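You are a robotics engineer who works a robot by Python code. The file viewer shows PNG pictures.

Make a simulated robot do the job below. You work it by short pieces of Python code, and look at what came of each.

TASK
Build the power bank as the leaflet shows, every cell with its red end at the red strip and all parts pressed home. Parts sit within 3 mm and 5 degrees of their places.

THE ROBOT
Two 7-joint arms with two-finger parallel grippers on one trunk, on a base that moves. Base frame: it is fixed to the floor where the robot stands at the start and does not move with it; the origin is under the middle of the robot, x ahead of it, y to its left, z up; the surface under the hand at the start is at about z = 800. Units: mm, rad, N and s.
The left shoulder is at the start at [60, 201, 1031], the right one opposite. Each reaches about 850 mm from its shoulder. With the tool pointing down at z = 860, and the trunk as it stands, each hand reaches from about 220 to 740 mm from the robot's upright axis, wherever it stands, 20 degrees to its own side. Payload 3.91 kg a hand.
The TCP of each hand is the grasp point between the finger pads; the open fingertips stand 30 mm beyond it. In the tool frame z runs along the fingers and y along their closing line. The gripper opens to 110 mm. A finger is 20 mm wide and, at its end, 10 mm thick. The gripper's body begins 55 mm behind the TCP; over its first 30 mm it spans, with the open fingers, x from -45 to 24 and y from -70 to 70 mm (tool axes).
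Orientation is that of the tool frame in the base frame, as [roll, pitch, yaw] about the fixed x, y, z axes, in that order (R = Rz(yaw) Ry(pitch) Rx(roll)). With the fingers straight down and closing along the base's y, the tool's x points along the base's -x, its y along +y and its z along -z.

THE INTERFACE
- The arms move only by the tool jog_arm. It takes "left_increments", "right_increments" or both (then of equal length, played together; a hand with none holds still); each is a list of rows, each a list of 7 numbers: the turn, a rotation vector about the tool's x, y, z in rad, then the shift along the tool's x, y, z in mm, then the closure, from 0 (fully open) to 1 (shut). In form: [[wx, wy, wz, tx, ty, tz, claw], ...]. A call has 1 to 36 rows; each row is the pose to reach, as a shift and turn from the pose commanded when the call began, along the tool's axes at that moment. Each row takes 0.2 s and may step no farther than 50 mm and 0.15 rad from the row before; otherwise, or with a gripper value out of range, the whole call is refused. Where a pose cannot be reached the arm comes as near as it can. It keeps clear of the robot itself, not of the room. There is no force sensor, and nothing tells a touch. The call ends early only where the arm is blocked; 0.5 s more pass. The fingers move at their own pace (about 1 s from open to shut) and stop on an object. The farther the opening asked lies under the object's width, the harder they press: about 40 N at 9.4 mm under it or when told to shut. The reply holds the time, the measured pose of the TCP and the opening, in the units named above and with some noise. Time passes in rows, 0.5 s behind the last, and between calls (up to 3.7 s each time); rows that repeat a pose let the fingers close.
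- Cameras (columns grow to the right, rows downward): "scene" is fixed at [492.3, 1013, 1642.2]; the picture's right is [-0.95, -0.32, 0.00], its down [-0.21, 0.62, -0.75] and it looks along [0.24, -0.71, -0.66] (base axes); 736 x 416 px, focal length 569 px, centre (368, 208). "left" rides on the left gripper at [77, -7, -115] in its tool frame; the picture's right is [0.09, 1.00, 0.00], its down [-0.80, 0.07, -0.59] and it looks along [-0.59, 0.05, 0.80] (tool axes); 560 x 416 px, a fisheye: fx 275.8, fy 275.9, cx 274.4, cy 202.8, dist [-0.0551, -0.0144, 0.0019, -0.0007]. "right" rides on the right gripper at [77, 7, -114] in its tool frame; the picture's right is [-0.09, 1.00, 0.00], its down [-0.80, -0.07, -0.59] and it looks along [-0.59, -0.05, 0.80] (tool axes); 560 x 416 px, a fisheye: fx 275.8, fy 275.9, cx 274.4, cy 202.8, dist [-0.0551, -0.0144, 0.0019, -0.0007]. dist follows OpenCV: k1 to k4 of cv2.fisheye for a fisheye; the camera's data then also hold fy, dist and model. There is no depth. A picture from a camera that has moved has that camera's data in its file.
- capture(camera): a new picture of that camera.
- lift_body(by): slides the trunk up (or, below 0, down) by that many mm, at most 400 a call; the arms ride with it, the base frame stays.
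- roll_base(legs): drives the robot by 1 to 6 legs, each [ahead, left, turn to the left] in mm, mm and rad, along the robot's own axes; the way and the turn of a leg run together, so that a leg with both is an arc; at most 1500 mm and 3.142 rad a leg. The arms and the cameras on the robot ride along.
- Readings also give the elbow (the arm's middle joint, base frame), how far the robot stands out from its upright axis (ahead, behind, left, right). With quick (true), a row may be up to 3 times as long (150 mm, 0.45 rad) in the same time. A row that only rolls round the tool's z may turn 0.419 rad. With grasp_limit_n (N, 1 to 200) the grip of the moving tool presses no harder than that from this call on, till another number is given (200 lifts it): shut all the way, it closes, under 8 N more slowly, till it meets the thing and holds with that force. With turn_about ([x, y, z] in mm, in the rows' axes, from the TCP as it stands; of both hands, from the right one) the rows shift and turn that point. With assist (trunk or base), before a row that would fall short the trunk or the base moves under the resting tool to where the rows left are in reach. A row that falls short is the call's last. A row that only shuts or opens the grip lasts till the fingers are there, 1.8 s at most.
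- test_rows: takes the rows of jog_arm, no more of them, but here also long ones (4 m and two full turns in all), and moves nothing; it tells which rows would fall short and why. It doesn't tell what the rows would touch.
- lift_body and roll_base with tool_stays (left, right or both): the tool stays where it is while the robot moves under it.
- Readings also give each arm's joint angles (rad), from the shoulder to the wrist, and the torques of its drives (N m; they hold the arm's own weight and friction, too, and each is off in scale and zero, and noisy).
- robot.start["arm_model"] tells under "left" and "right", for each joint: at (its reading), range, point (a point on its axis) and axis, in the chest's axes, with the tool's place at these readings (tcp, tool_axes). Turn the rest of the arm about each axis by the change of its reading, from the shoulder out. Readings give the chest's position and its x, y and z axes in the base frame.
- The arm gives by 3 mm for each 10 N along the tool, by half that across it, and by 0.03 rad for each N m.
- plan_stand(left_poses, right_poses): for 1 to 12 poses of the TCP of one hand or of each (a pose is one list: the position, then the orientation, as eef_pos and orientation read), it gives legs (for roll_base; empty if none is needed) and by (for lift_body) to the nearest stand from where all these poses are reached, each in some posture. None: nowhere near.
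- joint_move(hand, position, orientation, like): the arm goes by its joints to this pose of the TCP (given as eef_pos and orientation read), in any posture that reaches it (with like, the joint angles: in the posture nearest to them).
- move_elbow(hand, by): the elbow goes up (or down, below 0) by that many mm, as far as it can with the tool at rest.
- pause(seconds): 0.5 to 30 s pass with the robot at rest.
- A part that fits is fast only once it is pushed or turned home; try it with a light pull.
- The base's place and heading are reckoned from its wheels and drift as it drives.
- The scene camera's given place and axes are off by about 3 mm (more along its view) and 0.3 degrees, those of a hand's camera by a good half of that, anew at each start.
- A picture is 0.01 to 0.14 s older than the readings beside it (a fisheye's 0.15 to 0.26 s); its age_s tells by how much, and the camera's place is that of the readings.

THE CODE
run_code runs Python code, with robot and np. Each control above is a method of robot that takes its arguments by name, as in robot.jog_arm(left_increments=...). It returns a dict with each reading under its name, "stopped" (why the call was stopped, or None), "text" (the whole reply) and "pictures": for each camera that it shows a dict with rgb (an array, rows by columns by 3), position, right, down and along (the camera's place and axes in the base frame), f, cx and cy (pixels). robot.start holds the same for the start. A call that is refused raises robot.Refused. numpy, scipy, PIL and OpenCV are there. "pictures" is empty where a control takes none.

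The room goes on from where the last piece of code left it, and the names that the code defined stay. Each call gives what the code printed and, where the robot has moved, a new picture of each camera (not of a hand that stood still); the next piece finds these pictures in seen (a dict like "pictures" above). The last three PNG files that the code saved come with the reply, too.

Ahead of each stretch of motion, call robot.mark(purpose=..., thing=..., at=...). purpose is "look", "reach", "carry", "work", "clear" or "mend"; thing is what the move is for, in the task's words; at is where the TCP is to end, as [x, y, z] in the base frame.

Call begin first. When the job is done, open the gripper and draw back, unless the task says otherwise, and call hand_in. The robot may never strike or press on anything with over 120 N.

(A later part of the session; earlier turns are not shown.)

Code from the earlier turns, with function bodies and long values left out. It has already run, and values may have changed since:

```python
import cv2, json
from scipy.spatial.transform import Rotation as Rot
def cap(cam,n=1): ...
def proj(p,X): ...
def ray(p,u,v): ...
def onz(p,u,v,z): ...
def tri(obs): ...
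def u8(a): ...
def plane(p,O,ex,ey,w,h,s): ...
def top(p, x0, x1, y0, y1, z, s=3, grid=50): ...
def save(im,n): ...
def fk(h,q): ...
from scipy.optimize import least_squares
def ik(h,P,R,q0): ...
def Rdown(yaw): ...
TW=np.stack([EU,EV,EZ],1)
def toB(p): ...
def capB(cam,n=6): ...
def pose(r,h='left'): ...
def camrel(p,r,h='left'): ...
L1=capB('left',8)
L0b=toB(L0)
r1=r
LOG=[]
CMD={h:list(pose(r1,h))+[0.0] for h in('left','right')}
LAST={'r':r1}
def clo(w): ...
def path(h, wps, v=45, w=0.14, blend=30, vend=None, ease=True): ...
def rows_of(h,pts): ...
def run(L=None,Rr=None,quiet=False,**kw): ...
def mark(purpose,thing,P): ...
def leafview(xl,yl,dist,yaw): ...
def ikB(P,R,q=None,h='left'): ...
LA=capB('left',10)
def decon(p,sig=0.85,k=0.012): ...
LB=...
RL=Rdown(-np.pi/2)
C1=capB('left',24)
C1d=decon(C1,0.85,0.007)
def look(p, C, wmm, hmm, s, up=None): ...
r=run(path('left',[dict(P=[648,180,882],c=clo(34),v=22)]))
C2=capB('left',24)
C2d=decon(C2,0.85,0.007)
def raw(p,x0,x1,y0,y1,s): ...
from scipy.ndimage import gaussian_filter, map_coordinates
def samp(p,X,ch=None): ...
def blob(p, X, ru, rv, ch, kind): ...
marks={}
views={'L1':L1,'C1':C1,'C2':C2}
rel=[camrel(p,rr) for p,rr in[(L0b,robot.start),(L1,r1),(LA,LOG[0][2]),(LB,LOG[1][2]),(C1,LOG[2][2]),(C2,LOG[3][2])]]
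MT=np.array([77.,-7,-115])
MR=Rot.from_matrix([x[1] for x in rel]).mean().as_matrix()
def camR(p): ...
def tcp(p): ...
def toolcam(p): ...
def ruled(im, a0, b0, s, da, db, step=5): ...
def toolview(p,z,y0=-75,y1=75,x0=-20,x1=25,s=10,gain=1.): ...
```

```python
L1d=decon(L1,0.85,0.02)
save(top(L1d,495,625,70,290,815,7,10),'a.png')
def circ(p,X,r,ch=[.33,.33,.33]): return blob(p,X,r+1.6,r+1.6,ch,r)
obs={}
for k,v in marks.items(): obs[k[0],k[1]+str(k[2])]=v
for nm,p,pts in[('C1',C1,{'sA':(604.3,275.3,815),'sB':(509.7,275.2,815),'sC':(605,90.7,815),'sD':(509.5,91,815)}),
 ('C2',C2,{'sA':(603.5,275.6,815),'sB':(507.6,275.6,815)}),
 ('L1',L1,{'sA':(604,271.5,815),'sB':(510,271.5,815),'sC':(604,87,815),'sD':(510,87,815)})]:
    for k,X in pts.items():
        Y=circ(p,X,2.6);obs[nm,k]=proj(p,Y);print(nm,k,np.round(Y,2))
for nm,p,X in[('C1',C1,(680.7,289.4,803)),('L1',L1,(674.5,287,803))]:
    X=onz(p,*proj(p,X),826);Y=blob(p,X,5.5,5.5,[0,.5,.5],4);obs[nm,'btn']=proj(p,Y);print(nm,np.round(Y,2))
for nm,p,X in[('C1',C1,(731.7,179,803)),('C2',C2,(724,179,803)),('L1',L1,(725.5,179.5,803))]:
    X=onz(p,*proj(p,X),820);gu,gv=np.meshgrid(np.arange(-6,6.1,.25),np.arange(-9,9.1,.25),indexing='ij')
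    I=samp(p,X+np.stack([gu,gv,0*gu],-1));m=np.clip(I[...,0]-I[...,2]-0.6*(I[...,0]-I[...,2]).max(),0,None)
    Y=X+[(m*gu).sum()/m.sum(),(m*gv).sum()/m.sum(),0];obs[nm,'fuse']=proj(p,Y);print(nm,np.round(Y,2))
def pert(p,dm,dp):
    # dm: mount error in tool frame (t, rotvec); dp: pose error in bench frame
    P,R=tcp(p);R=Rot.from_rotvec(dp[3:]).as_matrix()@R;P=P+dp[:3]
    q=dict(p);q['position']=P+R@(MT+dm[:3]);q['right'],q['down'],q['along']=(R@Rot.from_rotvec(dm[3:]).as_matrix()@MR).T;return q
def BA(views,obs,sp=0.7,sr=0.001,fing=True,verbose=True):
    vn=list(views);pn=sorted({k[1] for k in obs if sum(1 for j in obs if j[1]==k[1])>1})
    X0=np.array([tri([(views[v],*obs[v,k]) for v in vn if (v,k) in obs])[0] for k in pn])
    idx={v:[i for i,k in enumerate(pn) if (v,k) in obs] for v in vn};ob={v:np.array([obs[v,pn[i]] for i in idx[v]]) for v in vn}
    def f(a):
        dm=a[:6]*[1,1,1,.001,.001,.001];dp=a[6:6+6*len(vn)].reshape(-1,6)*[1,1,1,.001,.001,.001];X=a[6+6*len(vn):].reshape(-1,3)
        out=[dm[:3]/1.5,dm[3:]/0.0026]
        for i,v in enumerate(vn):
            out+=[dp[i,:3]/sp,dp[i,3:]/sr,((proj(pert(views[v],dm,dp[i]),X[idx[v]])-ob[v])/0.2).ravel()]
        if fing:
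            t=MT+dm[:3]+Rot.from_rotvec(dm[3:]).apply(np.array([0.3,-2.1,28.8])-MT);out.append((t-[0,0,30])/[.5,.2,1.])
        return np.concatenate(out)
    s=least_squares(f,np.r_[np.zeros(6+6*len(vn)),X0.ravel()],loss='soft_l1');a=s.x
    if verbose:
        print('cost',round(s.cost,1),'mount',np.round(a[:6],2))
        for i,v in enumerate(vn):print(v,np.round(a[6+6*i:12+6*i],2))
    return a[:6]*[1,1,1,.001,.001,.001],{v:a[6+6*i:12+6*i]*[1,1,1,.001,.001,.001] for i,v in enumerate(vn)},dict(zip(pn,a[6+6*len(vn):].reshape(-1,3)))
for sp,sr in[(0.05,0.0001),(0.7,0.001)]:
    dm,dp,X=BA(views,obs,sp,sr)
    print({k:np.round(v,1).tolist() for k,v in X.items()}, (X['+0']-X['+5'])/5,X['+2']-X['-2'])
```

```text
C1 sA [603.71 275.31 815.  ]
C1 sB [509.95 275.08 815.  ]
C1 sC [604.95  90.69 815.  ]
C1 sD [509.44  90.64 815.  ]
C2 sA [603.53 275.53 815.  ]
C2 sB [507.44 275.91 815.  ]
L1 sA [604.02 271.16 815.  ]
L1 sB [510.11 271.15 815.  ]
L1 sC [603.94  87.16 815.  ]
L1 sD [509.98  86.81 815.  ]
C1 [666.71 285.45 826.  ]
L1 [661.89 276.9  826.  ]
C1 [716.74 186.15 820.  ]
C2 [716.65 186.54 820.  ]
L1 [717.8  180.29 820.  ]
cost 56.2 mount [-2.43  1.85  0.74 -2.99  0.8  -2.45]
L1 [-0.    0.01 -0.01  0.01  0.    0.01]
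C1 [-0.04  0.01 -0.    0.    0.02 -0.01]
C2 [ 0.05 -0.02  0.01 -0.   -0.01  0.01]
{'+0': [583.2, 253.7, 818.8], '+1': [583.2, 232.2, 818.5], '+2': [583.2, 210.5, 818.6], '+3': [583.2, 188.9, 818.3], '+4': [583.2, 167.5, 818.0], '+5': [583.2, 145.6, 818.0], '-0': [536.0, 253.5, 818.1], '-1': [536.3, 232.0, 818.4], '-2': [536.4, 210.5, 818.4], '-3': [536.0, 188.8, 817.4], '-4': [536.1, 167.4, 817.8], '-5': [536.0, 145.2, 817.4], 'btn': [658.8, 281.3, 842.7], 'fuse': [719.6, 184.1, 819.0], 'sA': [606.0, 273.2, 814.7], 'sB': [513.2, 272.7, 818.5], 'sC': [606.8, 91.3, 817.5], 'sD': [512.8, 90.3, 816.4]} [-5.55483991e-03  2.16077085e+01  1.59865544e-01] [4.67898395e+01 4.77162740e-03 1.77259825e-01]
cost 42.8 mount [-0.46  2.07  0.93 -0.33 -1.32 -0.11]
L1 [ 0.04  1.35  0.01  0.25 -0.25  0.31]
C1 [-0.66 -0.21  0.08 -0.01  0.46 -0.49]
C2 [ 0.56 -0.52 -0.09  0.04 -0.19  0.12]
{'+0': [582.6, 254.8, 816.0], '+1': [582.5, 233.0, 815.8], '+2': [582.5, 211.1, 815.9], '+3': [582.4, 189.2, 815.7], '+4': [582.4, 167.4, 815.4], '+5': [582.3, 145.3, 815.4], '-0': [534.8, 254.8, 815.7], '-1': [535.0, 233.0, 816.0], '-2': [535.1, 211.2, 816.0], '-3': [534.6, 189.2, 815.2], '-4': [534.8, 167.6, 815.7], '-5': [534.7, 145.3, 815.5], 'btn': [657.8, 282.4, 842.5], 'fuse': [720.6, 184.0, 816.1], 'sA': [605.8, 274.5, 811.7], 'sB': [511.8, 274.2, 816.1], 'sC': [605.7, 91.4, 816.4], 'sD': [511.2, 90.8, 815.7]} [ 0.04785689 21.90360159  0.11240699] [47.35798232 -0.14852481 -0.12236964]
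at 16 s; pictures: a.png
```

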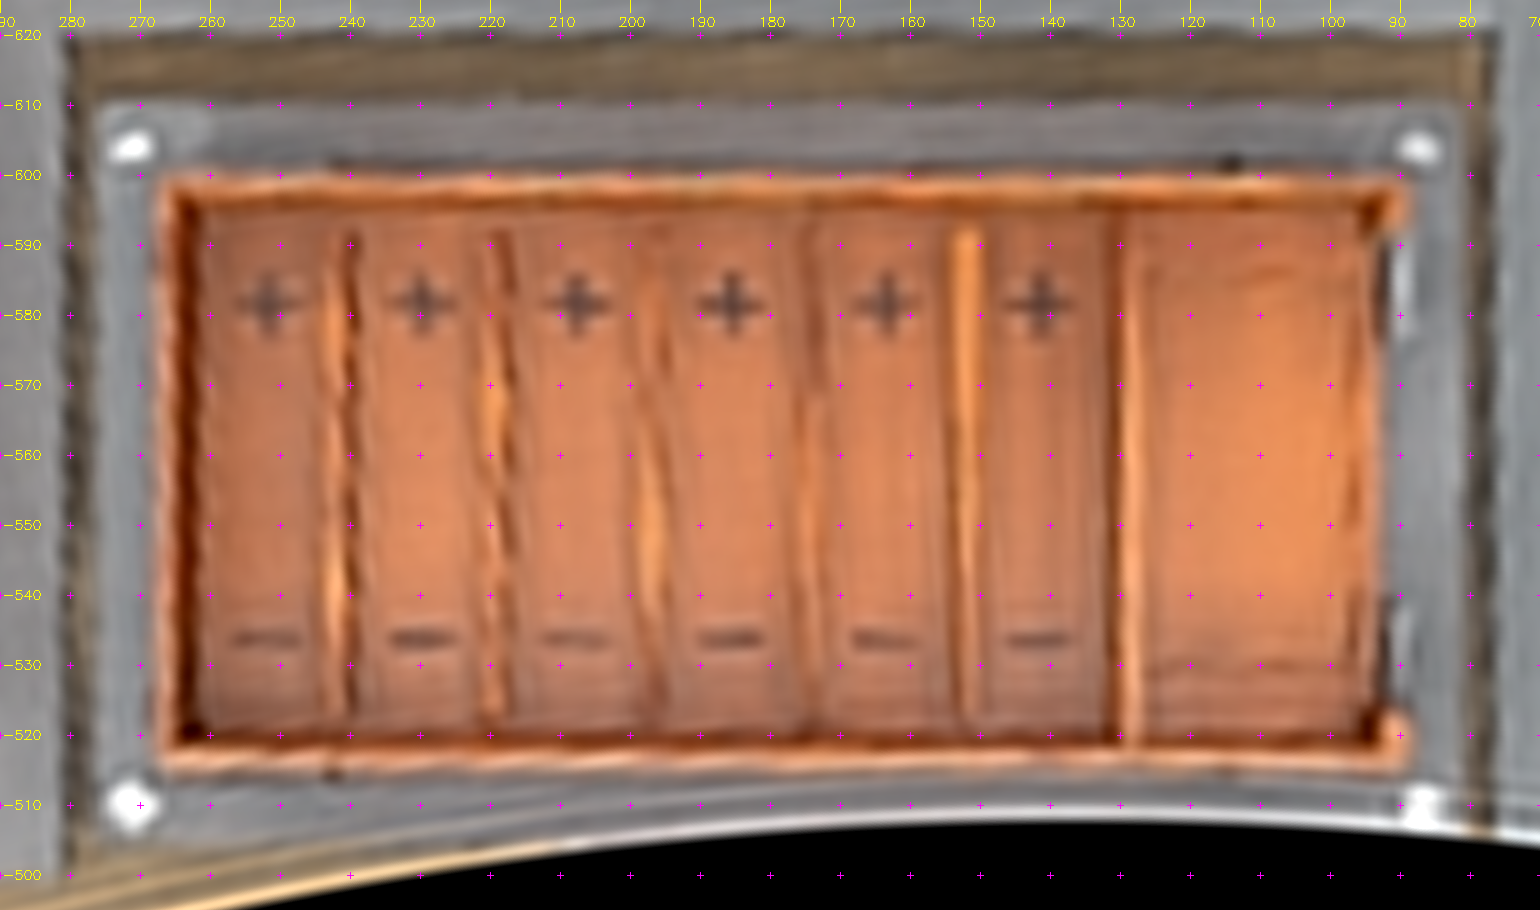

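```python
DM=np.array([-0.3,2.1,0.7,0,0,0])
PITCH=21.95
def markX(k,i,sh): 
    loc=np.array([23.75 if k=='+' else -23.75,(2.5-i)*PITCH,0]);return sh[:3]+Rot.from_euler('z',sh[3]).apply(loc)
vn=['L1','C1','C2']
def f(a):
    sh=a[:4];out=[]
    for j,v in enumerate(vn):
        dp=a[4+6*j:10+6*j]*[1,1,1,.001,.001,.001];q=pert(views[v],DM,dp)
        out+=[dp[:3]/(2 if v=='L1' else .8),dp[3:]/.0007]+[(proj(q,markX(k,i,sh))-marks[v,k,i])/.2 for k in'+-' for i in range(6)]
    return np.concatenate(out)
s=least_squares(f,np.r_[558,200,815,0,np.zeros(18)],loss='soft_l1');SH=s.x[:4];print(SH,np.round(s.x[4:].reshape(3,6),2),s.cost)
def fixed(p,dp):
    q=pert(p,DM,dp);P,R=tcp(p);q['P']=P+dp[:3];q['R']=Rot.from_rotvec(dp[3:]).as_matrix()@R;return q
K1=fixed(C1,s.x[10:16]*[1,1,1,.001,.001,.001]);K2=fixed(C2,s.x[16:22]*[1,1,1,.001,.001,.001]);print(K1['P'],K2['P'])
K1d=decon(K1,.85,.007);K2d=decon(K2,.85,.007)
def prof(p,A,B,n,half,ch=None,step=0.1):
    A=np.array(A,float);B=np.array(B,float);t=np.linspace(0,1,max(5,int(np.linalg.norm(B-A)*2)))
    sx=np.arange(-half,half+1e-6,step);X=A+t[:,None,None]*(B-A)+sx[None,:,None]*np.array(n,float)
    return sx,samp(p,X,ch).mean(0)
def edges(p,A,B,n,half,ch=(1,0,0),thr=6):
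    sx,I=prof(p,A,B,n,half,ch);g=np.gradient(I,sx);o=(np.array(A)+np.array(B))/2@np.array(n,float)
    return [(round(float(o+sx[i]),2),int(g[i])) for i in range(1,len(g)-1) if abs(g[i])>thr and abs(g[i])>=abs(g[i-1]) and abs(g[i])>abs(g[i+1])]
U_=[1,0,0];V_=[0,1,0]
for z in(835.,):
  for nm,p in(('K1',K1d),('K2',K2d)):
    for v0,v1 in((220,260),(170,210)):
        print(nm,'far wall',v0,edges(p,[597,v0,z],[597,v1,z],U_,7),'near',edges(p,[520,v0,z],[520,v1,z],U_,7))
    print(nm,'end wall',edges(p,[535,267,z],[580,267,z],V_,6))
    print(nm,'part',edges(p,[530,135,831],[570,135,831],V_,12))
z=822
for nm,p in(('K1',K1d),('K2',K2d)):
    print(nm,'red',edges(p,[683,185,z],[683,240,z],U_,10,(1,-1,0)),'black',edges(p,[648,175,z],[648,240,z],U_,10,(.3,.3,.3),3))
```

```text
[ 5.58456391e+02  2.00671933e+02  8.15343639e+02 -1.57529064e-03] [[ 0.51  1.99 -1.42  0.05 -0.03  0.13]
 [-0.88  0.03  0.19 -0.13  0.01 -0.01]
 [ 0.67 -0.27 -0.   -0.18 -0.24 -0.12]] 23.641580471977715
[560.42164486 186.26029779 901.40869681] [647.50203342 180.28665031 882.27091333]
K1 far wall 220 [(593.4, 13), (594.1, 12), (595.2, -12), (596.4, 86), (598.5, -92), (602.7, 6)] near [(518.7, 55), (520.5, -83), (521.8, 9), (522.7, -15), (524.1, -8), (526.3, 14)]
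K1 far wall 170 [(592.3, 18), (596.4, 46), (598.4, -51), (601.5, 6), (603.6, 7)] near [(518.5, 40), (520.5, -45), (524.1, -27)]
K1 end wall [(261.9, -18), (263.5, -26), (264.9, 118), (267.0, -115), (268.4, 7), (269.9, 12)]
K1 part [(133.6, 29), (136.5, -75), (138.5, 10), (143.9, -12), (145.7, 43)]
K2 far wall 220 [(592.9, 6), (595.1, -16), (596.3, 75), (598.0, -106), (599.2, 6), (600.1, -14), (601.1, -16), (603.2, -26)] near [(514.3, -19), (518.5, 45), (520.3, -93), (522.1, 21), (523.3, -13), (525.7, -6)]
K2 far wall 170 [(594.9, -10), (596.2, 58), (598.0, -107), (599.4, 10), (600.2, -6), (602.9, -25)] near [(514.3, -17), (518.4, 36), (520.3, -77), (522.1, 16), (523.5, -10), (525.7, -6)]
K2 end wall [(262.0, -12), (263.0, 8), (263.9, -23), (265.1, 106), (267.0, -115), (268.6, 20), (269.9, 8), (272.0, 8)]
K2 part [(131.9, -6), (133.9, 40), (136.8, -75), (138.6, 11), (139.9, -10), (144.6, -13), (146.4, 56)]
K1 red [(673.2, 14), (680.4, 33), (683.8, -52)] black [(640.6, -60), (642.2, 17), (646.1, 24), (647.4, -15), (649.0, 60), (650.5, -8)]
K2 red [(678.1, 11), (681.0, 39), (684.2, -51)] black [(639.4, -3), (643.1, -5), (644.3, 4), (645.7, -25), (649.4, 26), (651.1, -16), (652.4, 14), (655.8, 5)]
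at 16 s; pictures: none, as the robot has not moved
```

```python
for nm,p in(('K1',K1d),('K2',K2d)):
    for z in(824,):
        for i in range(5):
            v=SH[1]+(2-i)*PITCH
            print(nm,'rib',i,round(v,1),edges(p,[535,v,z],[575,v,z],V_,4.5,thr=15),'near',edges(p,[524,v-.6,z],[524,v+.6,z],U_,4,thr=15),'far',edges(p,[593,v-.6,z],[593,v+.6,z],U_,3,thr=15))
    print(nm,'part base',edges(p,[530,138,815.3],[570,138,815.3],V_,5,thr=15))
    print(nm,'black L',edges(p,[647,248,821.1],[648.6,248,821.1],V_,6,(.3,.3,.3),8),'R',edges(p,[647,120,821.1],[648.6,120,821.1],V_,6,(.3,.3,.3),8))
    print(nm,'red L',edges(p,[682,248,821.1],[683.6,248,821.1],V_,6,(1,-1,0),8))
def topv(p,u0,u1,v0,v1,z,s=10,step=5,gain=1.):
    q=dict(p);q['rgb']=p['rgb']*gain
    return ruled(plane(q,[u1,v1,z],[0,-1,0],[-1,0,0],v1-v0,u1-u0,s),v1,u1,s,-1,-1,step)
save(np.vstack([topv(K1d,635,690,110,260,821.1,gain=1.5),topv(K2d,635,690,110,260,821.1,gain=1.5)]),'a.png')
# inner face of the near wall as seen from K2
save(ruled(plane(K2d,[520.5,272,840],[0,-1,0],[0,0,-1],180,30,8.5),272,840,8.5,-1,-1),'b.png')
```

```text
K1 rib 0 244.6 [(243.17, 79), (245.67, -76)] near [(522.6, -26), (524.2, 80)] far [(591.9, -34), (593.1, 32), (594.4, -18)]
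K1 rib 1 222.6 [(221.12, 63), (224.02, -71), (225.42, 32)] near [(522.4, -15), (524.5, 32)] far [(591.9, -61), (593.3, 17), (594.6, 20)]
K1 rib 2 200.7 [(199.17, 34), (201.97, -54)] near [(522.3, -51), (524.3, 25)] far [(592.5, -49), (594.2, 21)]
K1 rib 3 178.7 [(177.42, 26), (180.02, -56)] near [(521.1, -16), (522.3, -18), (524.6, 41)] far [(592.2, -33), (594.4, 28)]
K1 rib 4 156.8 [(155.57, 31), (158.07, -70)] near [(521.8, -25), (524.9, 46)] far [(591.5, -30), (594.6, 17)]
K1 part base [(135.7, 41)]
K1 black L [(242.8, -13), (243.9, 13), (244.9, -26), (246.3, 89), (247.7, -15), (250.4, 10)] R [(119.7, -59), (122.2, 13)]
K1 red L [(246.1, -53)]
K2 rib 0 244.6 [(243.57, 62), (245.77, -88), (247.07, 15), (248.87, 19)] near [(522.8, -23), (524.6, 81), (526.1, -25)] far [(591.0, 20), (591.9, -129), (593.2, 182), (594.5, -79)]
K2 rib 1 222.6 [(221.52, 57), (223.92, -114), (225.32, 61)] near [(522.6, -25), (524.5, 92)] far [(590.8, 29), (591.8, -115), (593.1, 182), (594.8, -73)]
K2 rib 2 200.7 [(199.47, 47), (201.97, -101), (204.47, 47)] near [(522.7, -19), (524.3, 70), (526.2, -18), (527.6, 16)] far [(592.1, -121), (593.1, 119), (594.9, -120)]
K2 rib 3 178.7 [(177.62, 39), (180.12, -106)] near [(522.3, -16), (524.3, 60)] far [(590.5, 19), (591.9, -81), (593.0, 96), (594.6, -88)]
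K2 rib 4 156.8 [(155.57, 43), (158.27, -93), (159.97, 15), (160.97, -17)] near [(522.6, -16), (524.4, 76), (526.3, -19)] far [(590.6, 15), (591.7, -106), (592.7, 101), (594.8, -100)]
K2 part base [(135.9, 55)]
K2 black L [(245.1, 19), (246.0, -62), (247.3, 113), (248.2, -31), (250.0, -23), (250.9, 14), (252.8, 9)] R [(119.7, -54), (121.7, 8)]
K2 red L [(246.2, -52)]
at 16 s; pictures: a.png, b.png
```

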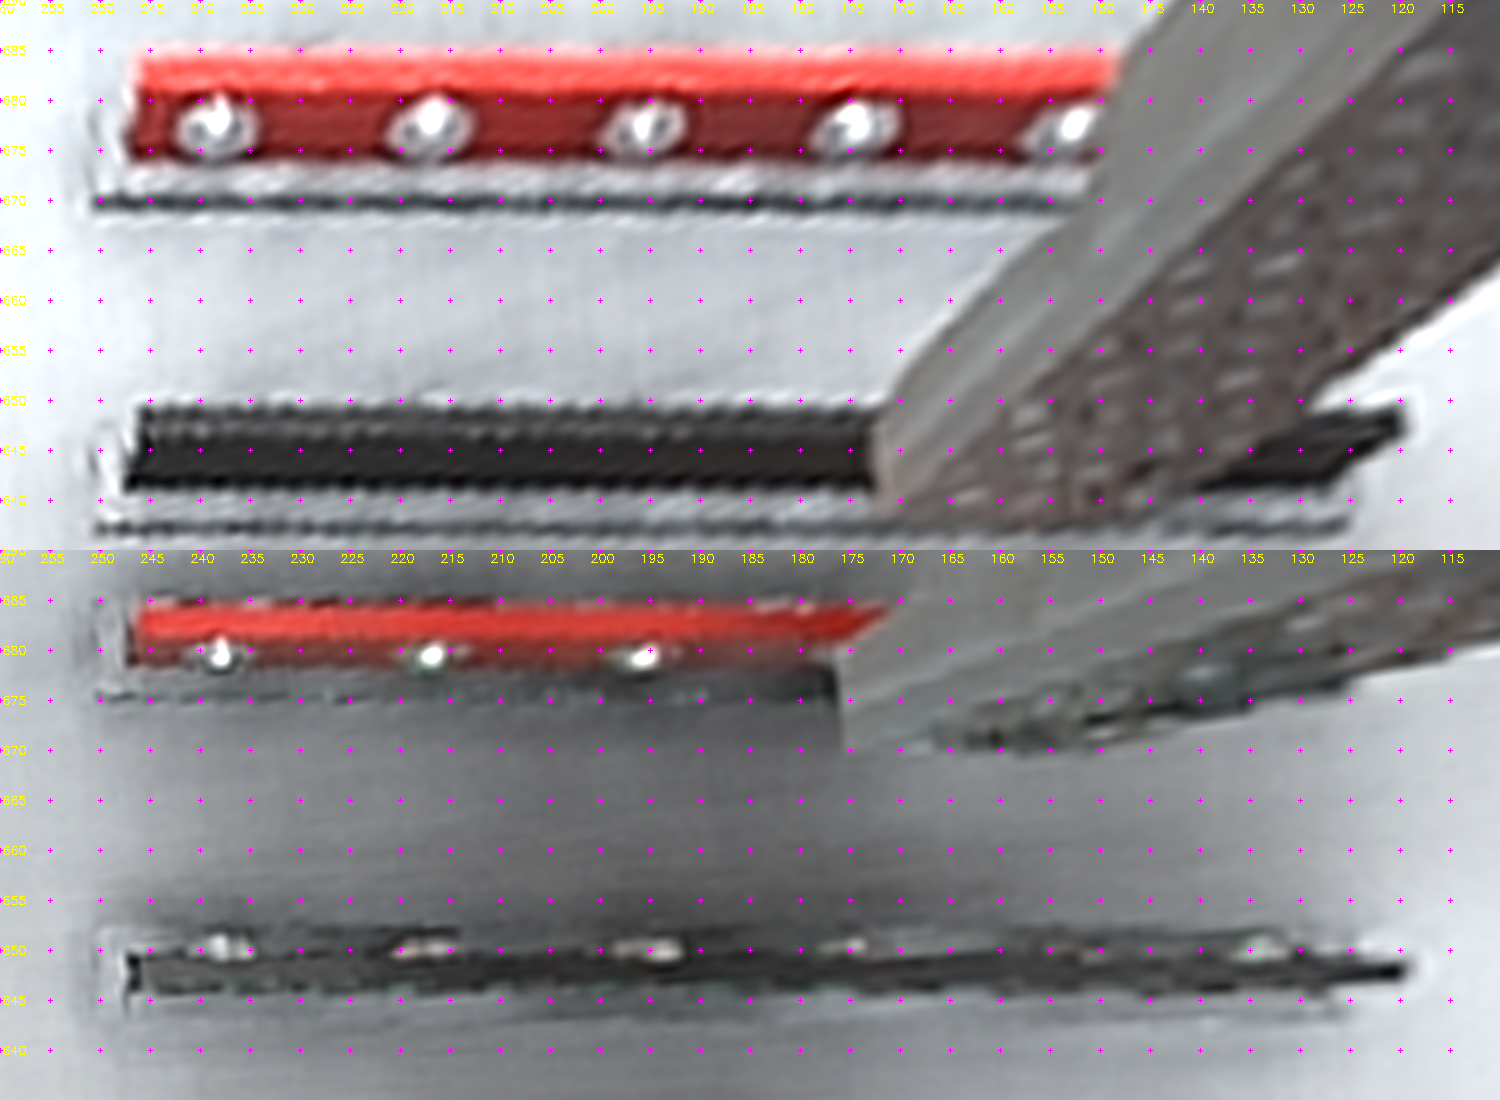

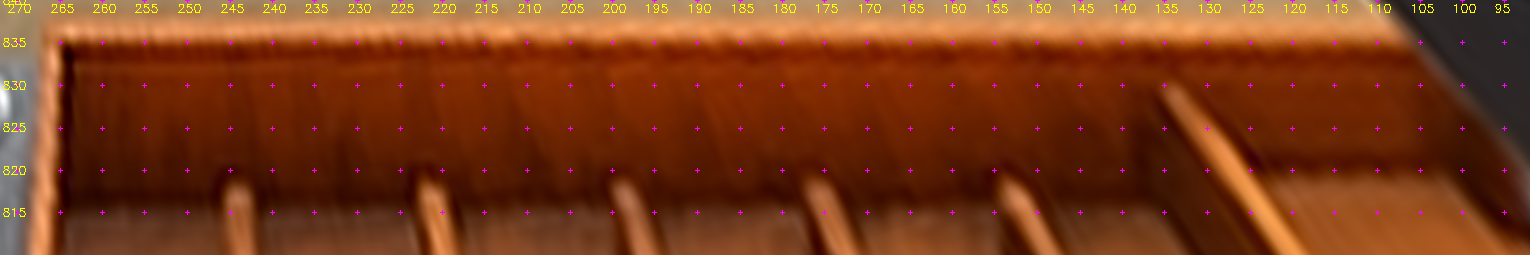

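```python
from scipy.special import erf
def markfit(p,X,kind,rng=2):
    X=np.array(X,float);ru=5.5 if kind=='+' else 3.5
    gu,gv=np.meshgrid(np.arange(-ru,ru+.01,.4),np.arange(-6,6.01,.4),indexing='ij')
    box=lambda x,h,s:.5*(erf((x+h)/s)-erf((x-h)/s))
    for it in range(2):
        I=samp(p,X+np.stack([gu,gv,0*gu],-1),[1,0,0]).ravel()
        def model(a,full=False):
            x=gu-a[0];y=gv-a[1];s=abs(a[2])+.05
            m=box(x,.6,s)*box(y,4.2,s)
            if kind=='+': m=m+box(x,4,s)*box(y,.6,s)-box(x,.6,s)*box(y,.6,s)
            A=np.stack([m,1+0*m,gu,gv,gv**2],-1).reshape(-1,5);c=np.linalg.lstsq(A,I,rcond=None)[0]
            return (A@c-I,c,m) if full else A@c-I
        g=np.arange(-rng,rng+.1,1) if it==0 else [0]
        s=least_squares(model,min(([a,b,1.] for a in g for b in g),key=lambda a:(model(a)**2).sum()));X[:2]+=s.x[:2]
    res,c,m=model(s.x,True);return X,-c[0]*m.std()/res.std()
HIST=[]
def spl(p):
    return p
def locate(p,verbose=True,which=range(6)):
    q=fixed(p,np.zeros(6));ob=[]
    for k in'+-':
        for i in which:
            X=markX(k,i,SH);uv=proj(q,X)
            if not(8<uv[1]<228 and np.hypot(uv[0]-274,uv[1]-203)<275):continue
            Y,ql=markfit(q,X,k)
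            if ql>1.6 and np.linalg.norm(Y-X)<4: ob.append((X,proj(q,Y),k))
    def f(a):
        qq=pert(p,DM,a*[1,1,1,.001,.001,.001]);return np.concatenate([a[:3]/1.,a[3:]/.7]+[(proj(qq,X)-uv)/(.2 if k=='+' else .25) for X,uv,k in ob])
    s=least_squares(f,np.zeros(6),loss='soft_l1');K=fixed(p,s.x*[1,1,1,.001,.001,.001])
    sd=np.sqrt(np.diag(np.linalg.inv(s.jac.T@s.jac)))[:3]
    HIST.append((CMD['left'][0].copy(),CMD['left'][1].copy(),q['P'],K['P'],K['R'],len(ob),pose(LAST['r'])[0]))
    if verbose: print('marks',len(ob),'P',np.round(K['P'],2),'sd',np.round(sd,2),'-cam',np.round(s.x[:3],2),'-cmd',np.round(K['P']-CMD['left'][0],2),'rot',np.round(Rot.from_matrix(K['R']@CMD['left'][1].T).as_rotvec()*1000,1),'cost',round(s.cost,1))
    return K
import scipy.ndimage as ndi
def samp(p,X,ch=None):
    uv=proj(p,X)
    if p.get('_k') is not p['rgb']:
        p['_s']=[ndi.spline_filter(p['rgb'][...,c].astype(float),3) for c in range(3)];p['_k']=p['rgb']
    out=np.stack([map_coordinates(p['_s'][c],[uv[...,1],uv[...,0]],order=3,mode='nearest',prefilter=False) for c in range(3)],-1)
    return out if ch is None else out@np.array(ch,float)
def shot(n=16,loc=True,**k):
    p=capB('left',n);K=locate(p,**k) if loc else fixed(p,np.zeros(6));return decon(K,.85,.008)
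def toolK(p):
    q=dict(p);q['position']=p['R'].T@(p['position']-p['P'])
    for k in('right','down','along'):q[k]=p['R'].T@p[k]
    return q
def toolview(p,z,y0=-40,y1=40,x0=-25,x1=35,s=12,gain=1.):
    q=toolK(p);q['rgb']=q['rgb']*gain
    return ruled(plane(q,[x1,y0,z],[0,1,0],[-1,0,0],y1-y0,x1-x0,s),y0,x1,s,1,-1)
tg=np.array([648.2,182.7,847.9])
mark('reach','black strip',tg)
r=run(path('left',[dict(P=tg,c=clo(12),v=12)]))
K3=shot()
save(topv(K3,620,690,110,265,821.1,gain=1.5),'a.png');save(toolview(K3,30,gain=1.6),'b.png')
print('black',edges(K3,[648,215,821.1],[648,228,821.1],U_,6,(.3,.3,.3),3),'L',edges(K3,[647,248,821.1],[648.6,248,821.1],V_,6,(.3,.3,.3),8),'R',edges(K3,[647,120,821.1],[648.6,120,821.1],V_,6,(.3,.3,.3),8))
print('red',edges(K3,[683,205,821.1],[683,240,821.1],U_,6,(1,-1,0)))
```

```text
t 17.5 rows 5 cmd [648.2 182.7 847.9] meas [647.2 183.1 848.8] rot err [ 0.005   0.0006 -0.0008] open 17.0 tq [-4.07, -12.32, 3.57, -5.42, 0.08, 0.26, 0.03]
marks 12 P [648.89 184.1  848.7 ] sd [0.12 0.13 0.24] -cam [-0.32 -0.7  -1.21] -cmd [0.69 1.4  0.8 ] rot [ 1.  -1.3 -1.8] cost 8.7
black [(642.7, 6), (643.5, -4), (644.5, 16), (645.4, -60), (646.3, 14), (646.9, -12), (647.6, 4), (648.3, -8), (649.3, 49), (651.0, -26), (652.8, 7)] L [(245.0, 9), (245.7, -17), (246.3, 18), (247.0, -33), (248.0, 114), (248.9, -17), (249.6, 18), (250.3, -46), (251.3, 20), (253.0, 13)] R []
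red [(677.6, 17), (680.9, 46), (684.1, -67)]
at 18 s; pictures: scene, left, a.png, b.png
```

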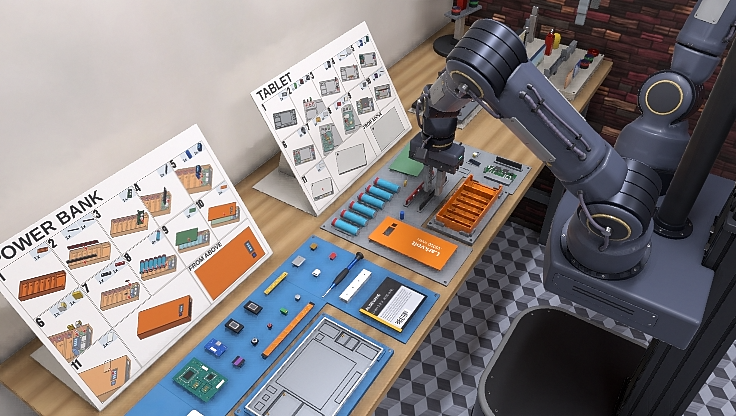

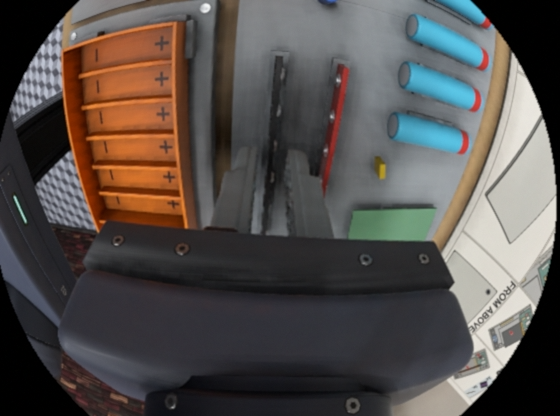

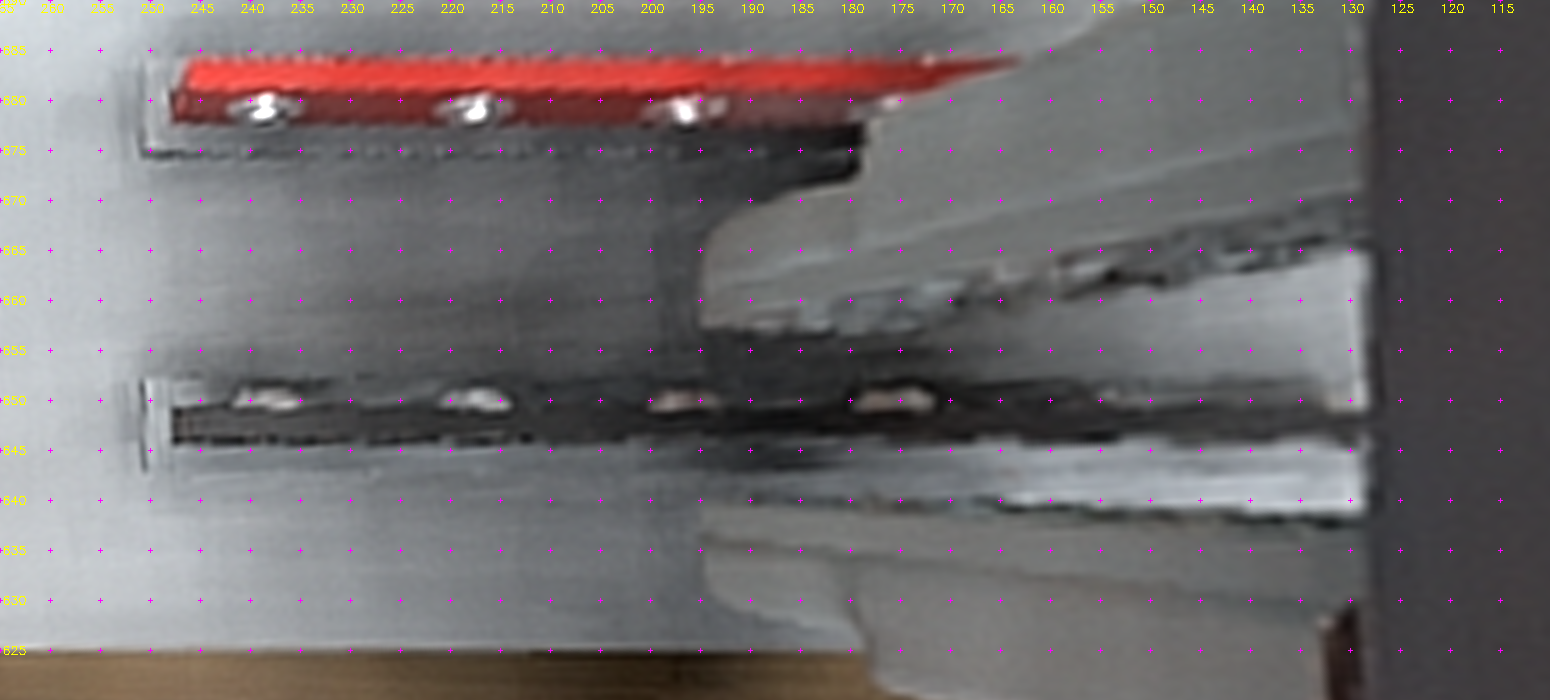

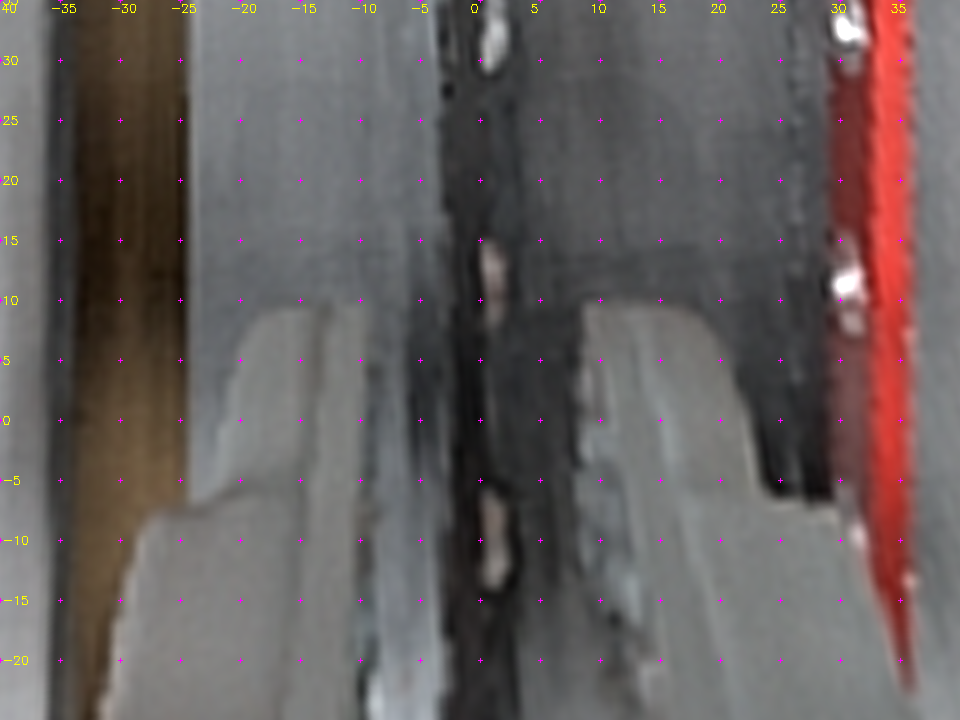

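```python
print(seen['left']['position'],seen['left']['age_s'],TW@tcp(capB('left',1))[0])
K3=shot()
save(toolview(K3,30,gain=1.6),'b.png')
print('black',edges(K3,[648,222,821.1],[648,232,821.1],U_,6,(.3,.3,.3),8))
print('red',edges(K3,[683,205,821.1],[683,240,821.1],U_,6,(1,-1,0)),edges(K3,[682,248,821.1],[683.6,248,821.1],V_,6,(1,-1,0),8))
```

```text
[687.2  92.6 965. ] 0.243 [674.79364795  16.41627024 849.91254739]
marks 12 P [648.89 184.1  848.7 ] sd [0.12 0.13 0.24] -cam [-0.31 -0.7  -1.21] -cmd [0.69 1.4  0.8 ] rot [ 1.  -1.3 -1.8] cost 8.8
black [(643.1, -9), (644.4, 9), (645.5, -53), (646.3, 14), (648.6, -8), (649.7, 26), (652.7, 8)]
red [(677.6, 16), (680.9, 44), (684.1, -65)] [(246.3, -62)]
at 18 s; pictures: b.png
```

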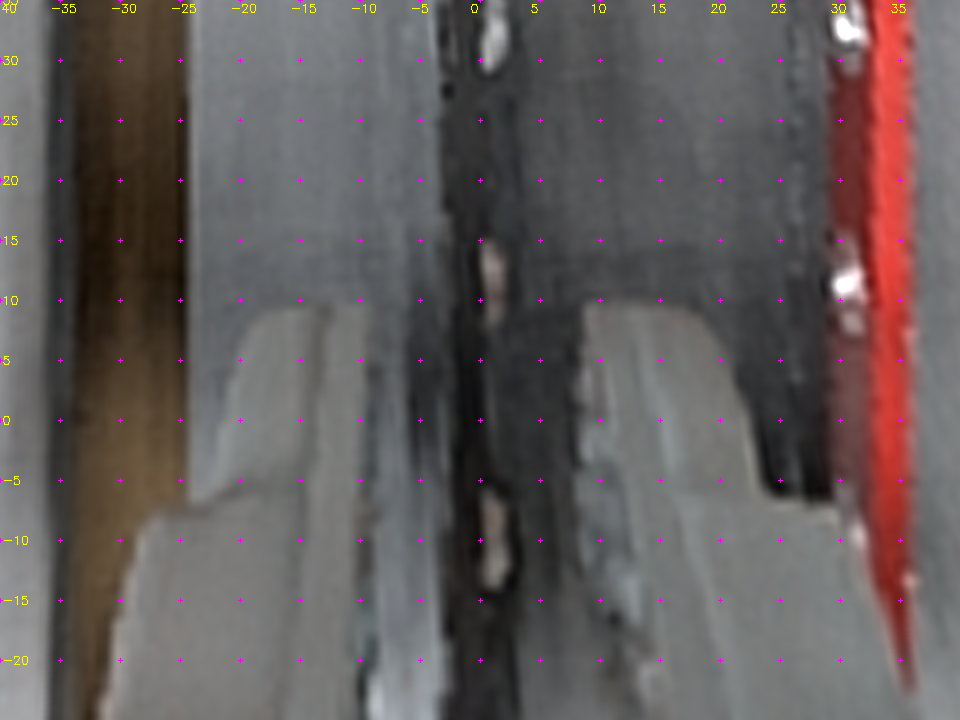

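```python
DM[1]=2.35;SH[0]+=0.25
_path=path
def path(h,wps,**k):
    pts=_path(h,wps,**k);c=CMD[h][2];out=[]
    for i,(P,R,ci) in enumerate(pts):
        # the jaws get their order in steps of over 3 mm only
        j=i
        while j+1<len(pts) and abs(pts[j+1][2]-pts[j][2])>1e-6 and (pts[j+1][2]-pts[j][2])*(ci-c)>0:j+=1
        if abs(ci-c)*110>0.3: c=pts[j][2]
        out.append((P,R,c))
    return out
def grip(w,h='left'):
    P,R,_=CMD[h];return [(P,R,clo(w))]
def seq(*parts,**kw):
    # parts: lists of waypoints, or a number = jaw opening in place
    keep=list(CMD['left']);pts=[]
    for q in parts:
        new=grip(q) if np.isscalar(q) else path('left',q)
        pts+=new;CMD['left']=list(new[-1])
    CMD['left']=keep
    return run(pts,**kw)
P=CMD['left'][0]+[-0.8,0,-0.6]
mark('reach','black strip',P)
r=run([(P,RL,CMD['left'][2]),(P,RL,1.0)])
K4=shot()
save(toolview(K4,30,gain=1.6),'a.png')
print('black',edges(K4,[648,222,821.1],[648,232,821.1],U_,6,(.3,.3,.3),8))
tg=np.array([523.0,200.4,881])
mark('carry','black strip',tg)
r=seq([dict(P=P+[0,0,14],v=9),dict(P=[635,184,888],v=22),dict(P=[535,199,888],v=30),dict(P=tg,v=12)])
K5=shot()
save(toolview(K5,27,y0=-25,y1=25,x0=-60,x1=80,s=9,gain=1.6),'b.png')
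save(topv(K5,500,560,120,280,835.3,s=9.5),'c.png')
```

```text
t 18.0 rows 2 cmd [647.4 182.7 847.3] meas [645.5 183.4 848. ] rot err [ 0.005   0.0026 -0.0008] open 1.7 tq [-4.75, -12.0, 3.07, -4.79, -0.01, 0.11, 0.11]
marks 8 P [649.02 184.29 848.97] sd [0.13 0.13 0.27] -cam [2.73 1.78 0.17] -cmd [1.62 1.59 1.67] rot [ 2.5  0.1 -3.4] cost 6.4
black [(643.5, -9), (644.6, 11), (645.8, -45), (647.0, -8), (648.8, -8), (649.7, 23), (653.0, 11)]
t 20.1 rows 9 cmd [523.  200.4 881. ] meas [521.9 200.9 880.6] rot err [ 0.005   0.0026 -0.0008] open 1.7 tq [-2.49, -7.46, 2.29, -5.4, 0.05, 0.23, 0.03]
marks 2 P [522.57 201.   880.96] sd [0.97 0.86 0.94] -cam [0.19 0.62 0.22] -cmd [-0.43  0.6  -0.04] rot [ 3.2  2.  -2.2] cost 21.5
at 20 s; pictures: scene, left, a.png, b.png, c.png
```

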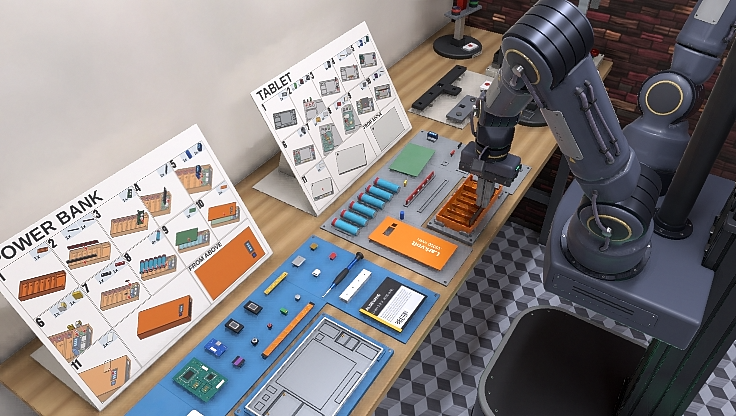

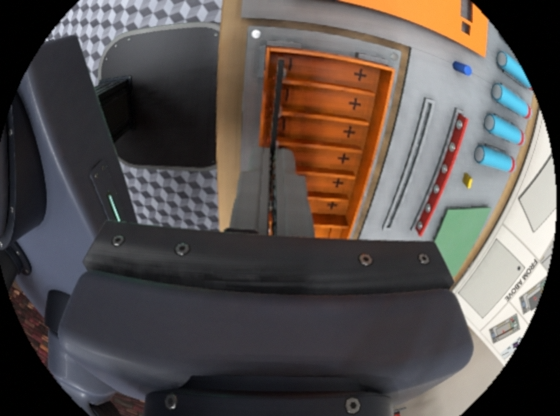

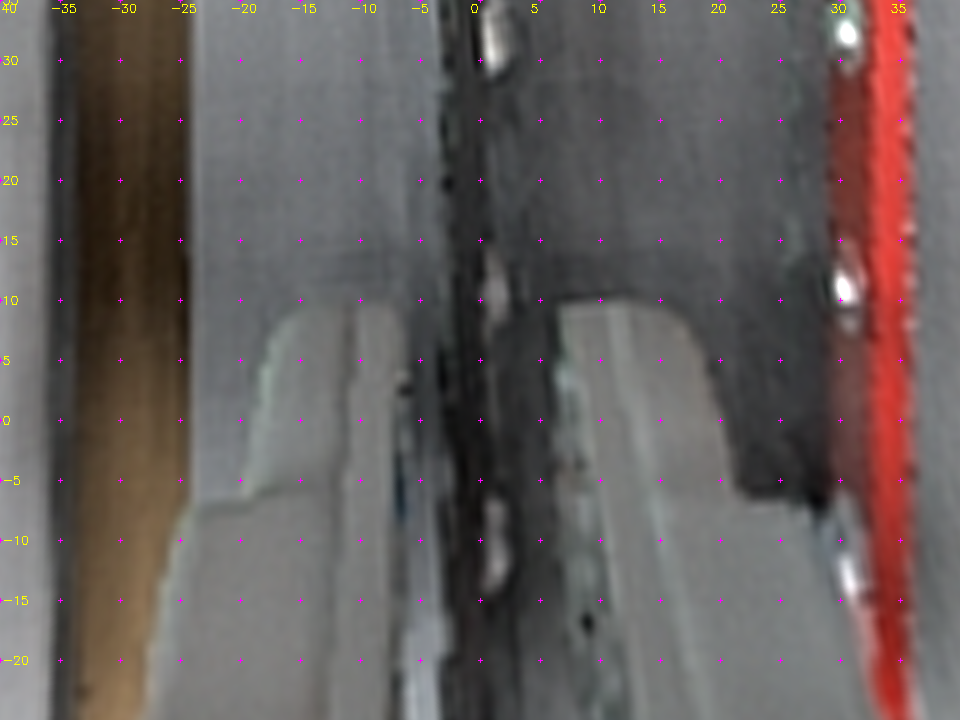

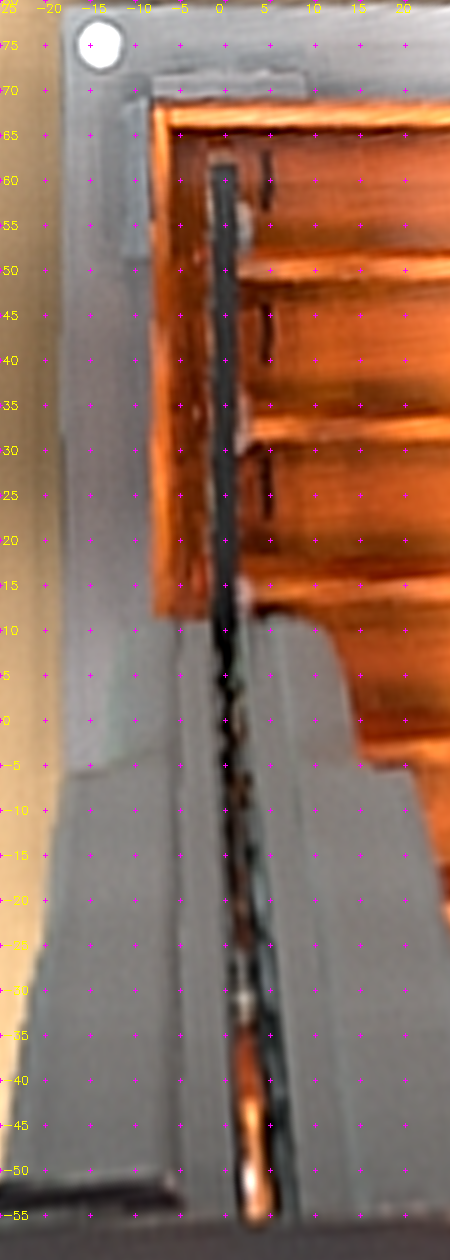

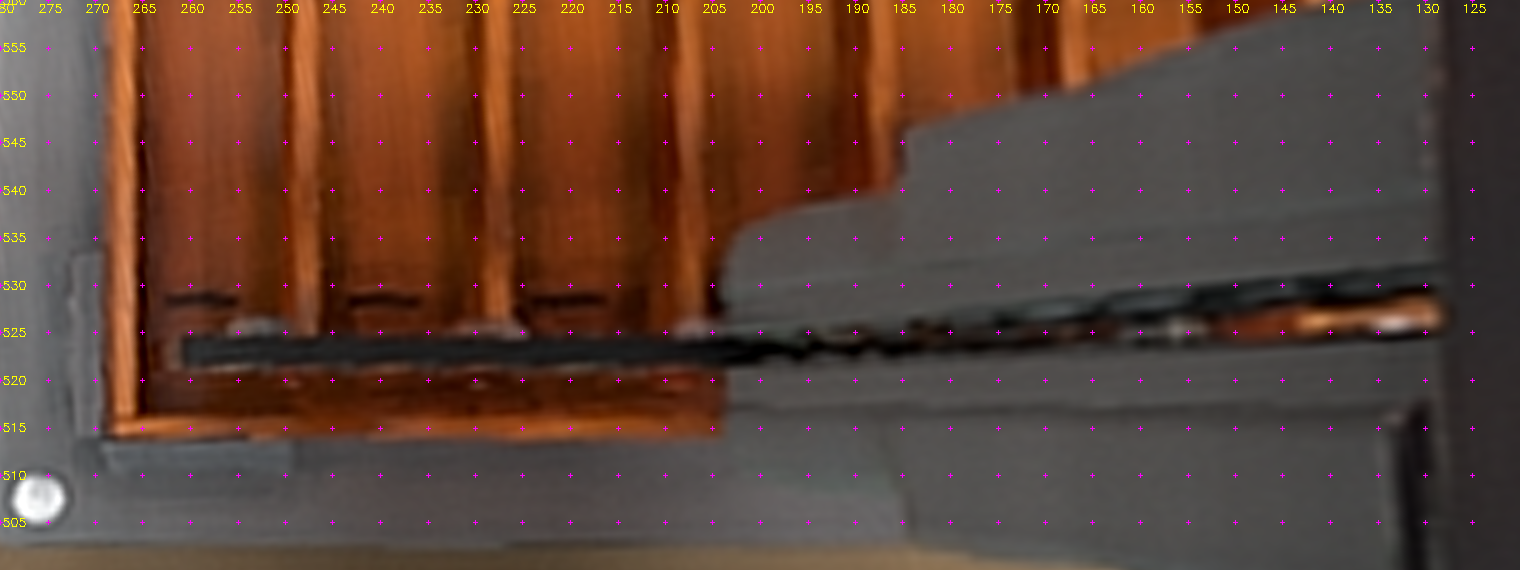

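```python
def wait(t=0.5):
    r=robot.pause(seconds=t);LAST['r']=r;P,R=pose(r)
    print('t',r['clock'],'meas',np.round(P,1),'open',r['left_opening'],'tq',r['left_joint torques']);return r
r=wait()
K5=shot()
save(toolview(K5,27,y0=-25,y1=25,x0=-60,x1=80,s=9,gain=1.6),'b.png')
save(topv(K5,500,560,120,280,835.3,s=9.5),'c.png')
```

```text
t 20.6 meas [522.3 201.1 880.7] open 1.7 tq [-2.6, -7.28, 2.3, -5.2, 0.01, 0.21, 0.07]
marks 10 P [524.44 200.69 881.23] sd [0.12 0.13 0.33] -cam [1.79 0.27 0.43] -cmd [1.44 0.29 0.23] rot [ 3.7  2.5 -2.3] cost 11.7
at 21 s; pictures: scene, b.png, c.png
```

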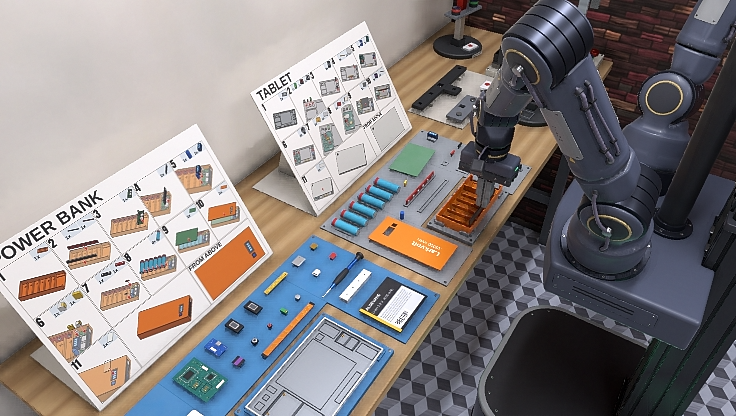

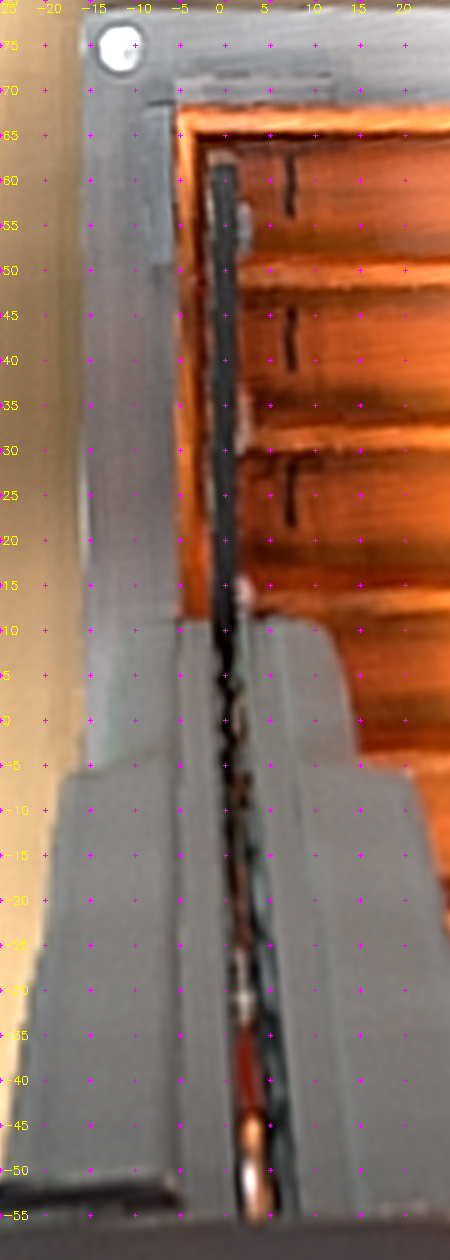

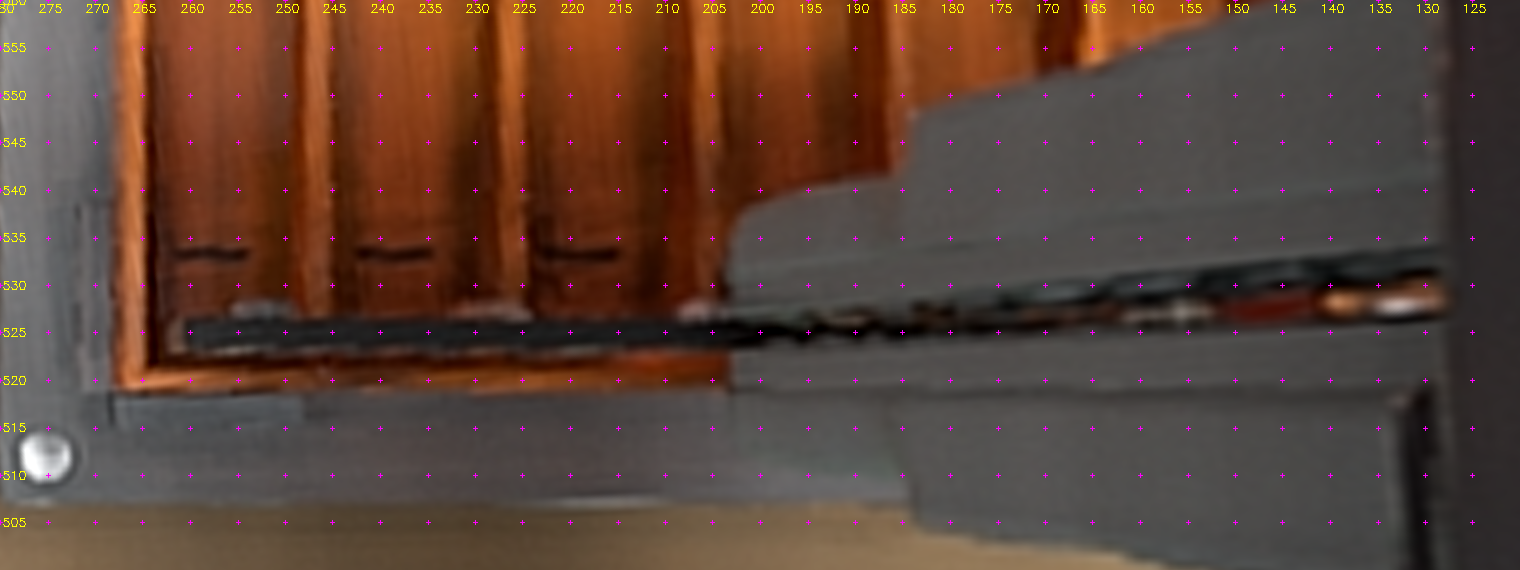

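```python
def rel(K,target): return CMD['left'][0]+np.array(target,float)-K['P']
def stripcheck(K,zs,uw,ch=(1,0,0)):
    for v in(252,238,224,212):
        print(v,'wall',edges(K,[uw,v-3,835.3],[uw,v+3,835.3],U_,2.5,thr=15),'strip',edges(K,[K['P'][0],v-3,zs],[K['P'][0],v+3,zs],U_,2.6,ch,thr=12))
stripcheck(K5,854,519.7)
tg=rel(K5,[522.6,201.6,871.5])
mark('carry','black strip',tg)
r=seq([dict(P=tg+[0.6,0,5.5],v=3),dict(P=tg,v=3)]);wait()
K6=shot();stripcheck(K6,K6['P'][2]-27.3,519.7)
save(topv(K6,505,545,190,280,835.3,s=16),'c.png')
```

```text
252 wall [(518.4, -38), (519.3, 54), (521.0, -72)] strip [(522.14, 31), (523.24, -53), (525.84, 64)]
238 wall [(518.6, 20), (521.4, -32)] strip [(522.24, 25), (523.04, -45), (525.84, 58)]
224 wall [(518.9, 62), (520.9, -68)] strip [(522.04, 12), (523.24, -66), (525.74, 44)]
212 wall [] strip [(522.94, -75), (524.54, -14), (525.64, 71)]
t 22.0 rows 5 cmd [521.2 201.3 871.3] meas [520.1 201.8 873.6] rot err [ 0.005   0.0026 -0.0008] open 1.7 tq [-3.04, -7.52, 2.17, -5.11, -0.02, 0.19, 0.1]
t 22.5 meas [520.1 201.9 873.6] open 1.7 tq [-2.53, -8.02, 2.37, -4.76, 0.03, 0.21, 0.07]
marks 9 P [523.1  201.2  872.22] sd [0.11 0.14 0.31] -cam [ 1.58 -0.71 -0.91] -cmd [ 1.94 -0.11  0.94] rot [ 3.4  0.1 -3. ] cost 6.2
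252 wall [(517.4, 15), (518.1, -34), (519.1, 78), (520.7, -62)] strip [(522.1, -29), (524.6, 55)]
238 wall [(518.6, 23), (520.8, -16)] strip [(521.1, 18), (521.8, -62), (524.6, 53)]
224 wall [(518.5, 21), (522.1, -60)] strip [(522.0, -56), (524.4, 21)]
212 wall [(518.8, 50), (520.9, -45)] strip [(520.6, -31), (521.7, -48), (523.3, -13), (524.5, 61)]
at 23 s; pictures: scene, left, c.png
```

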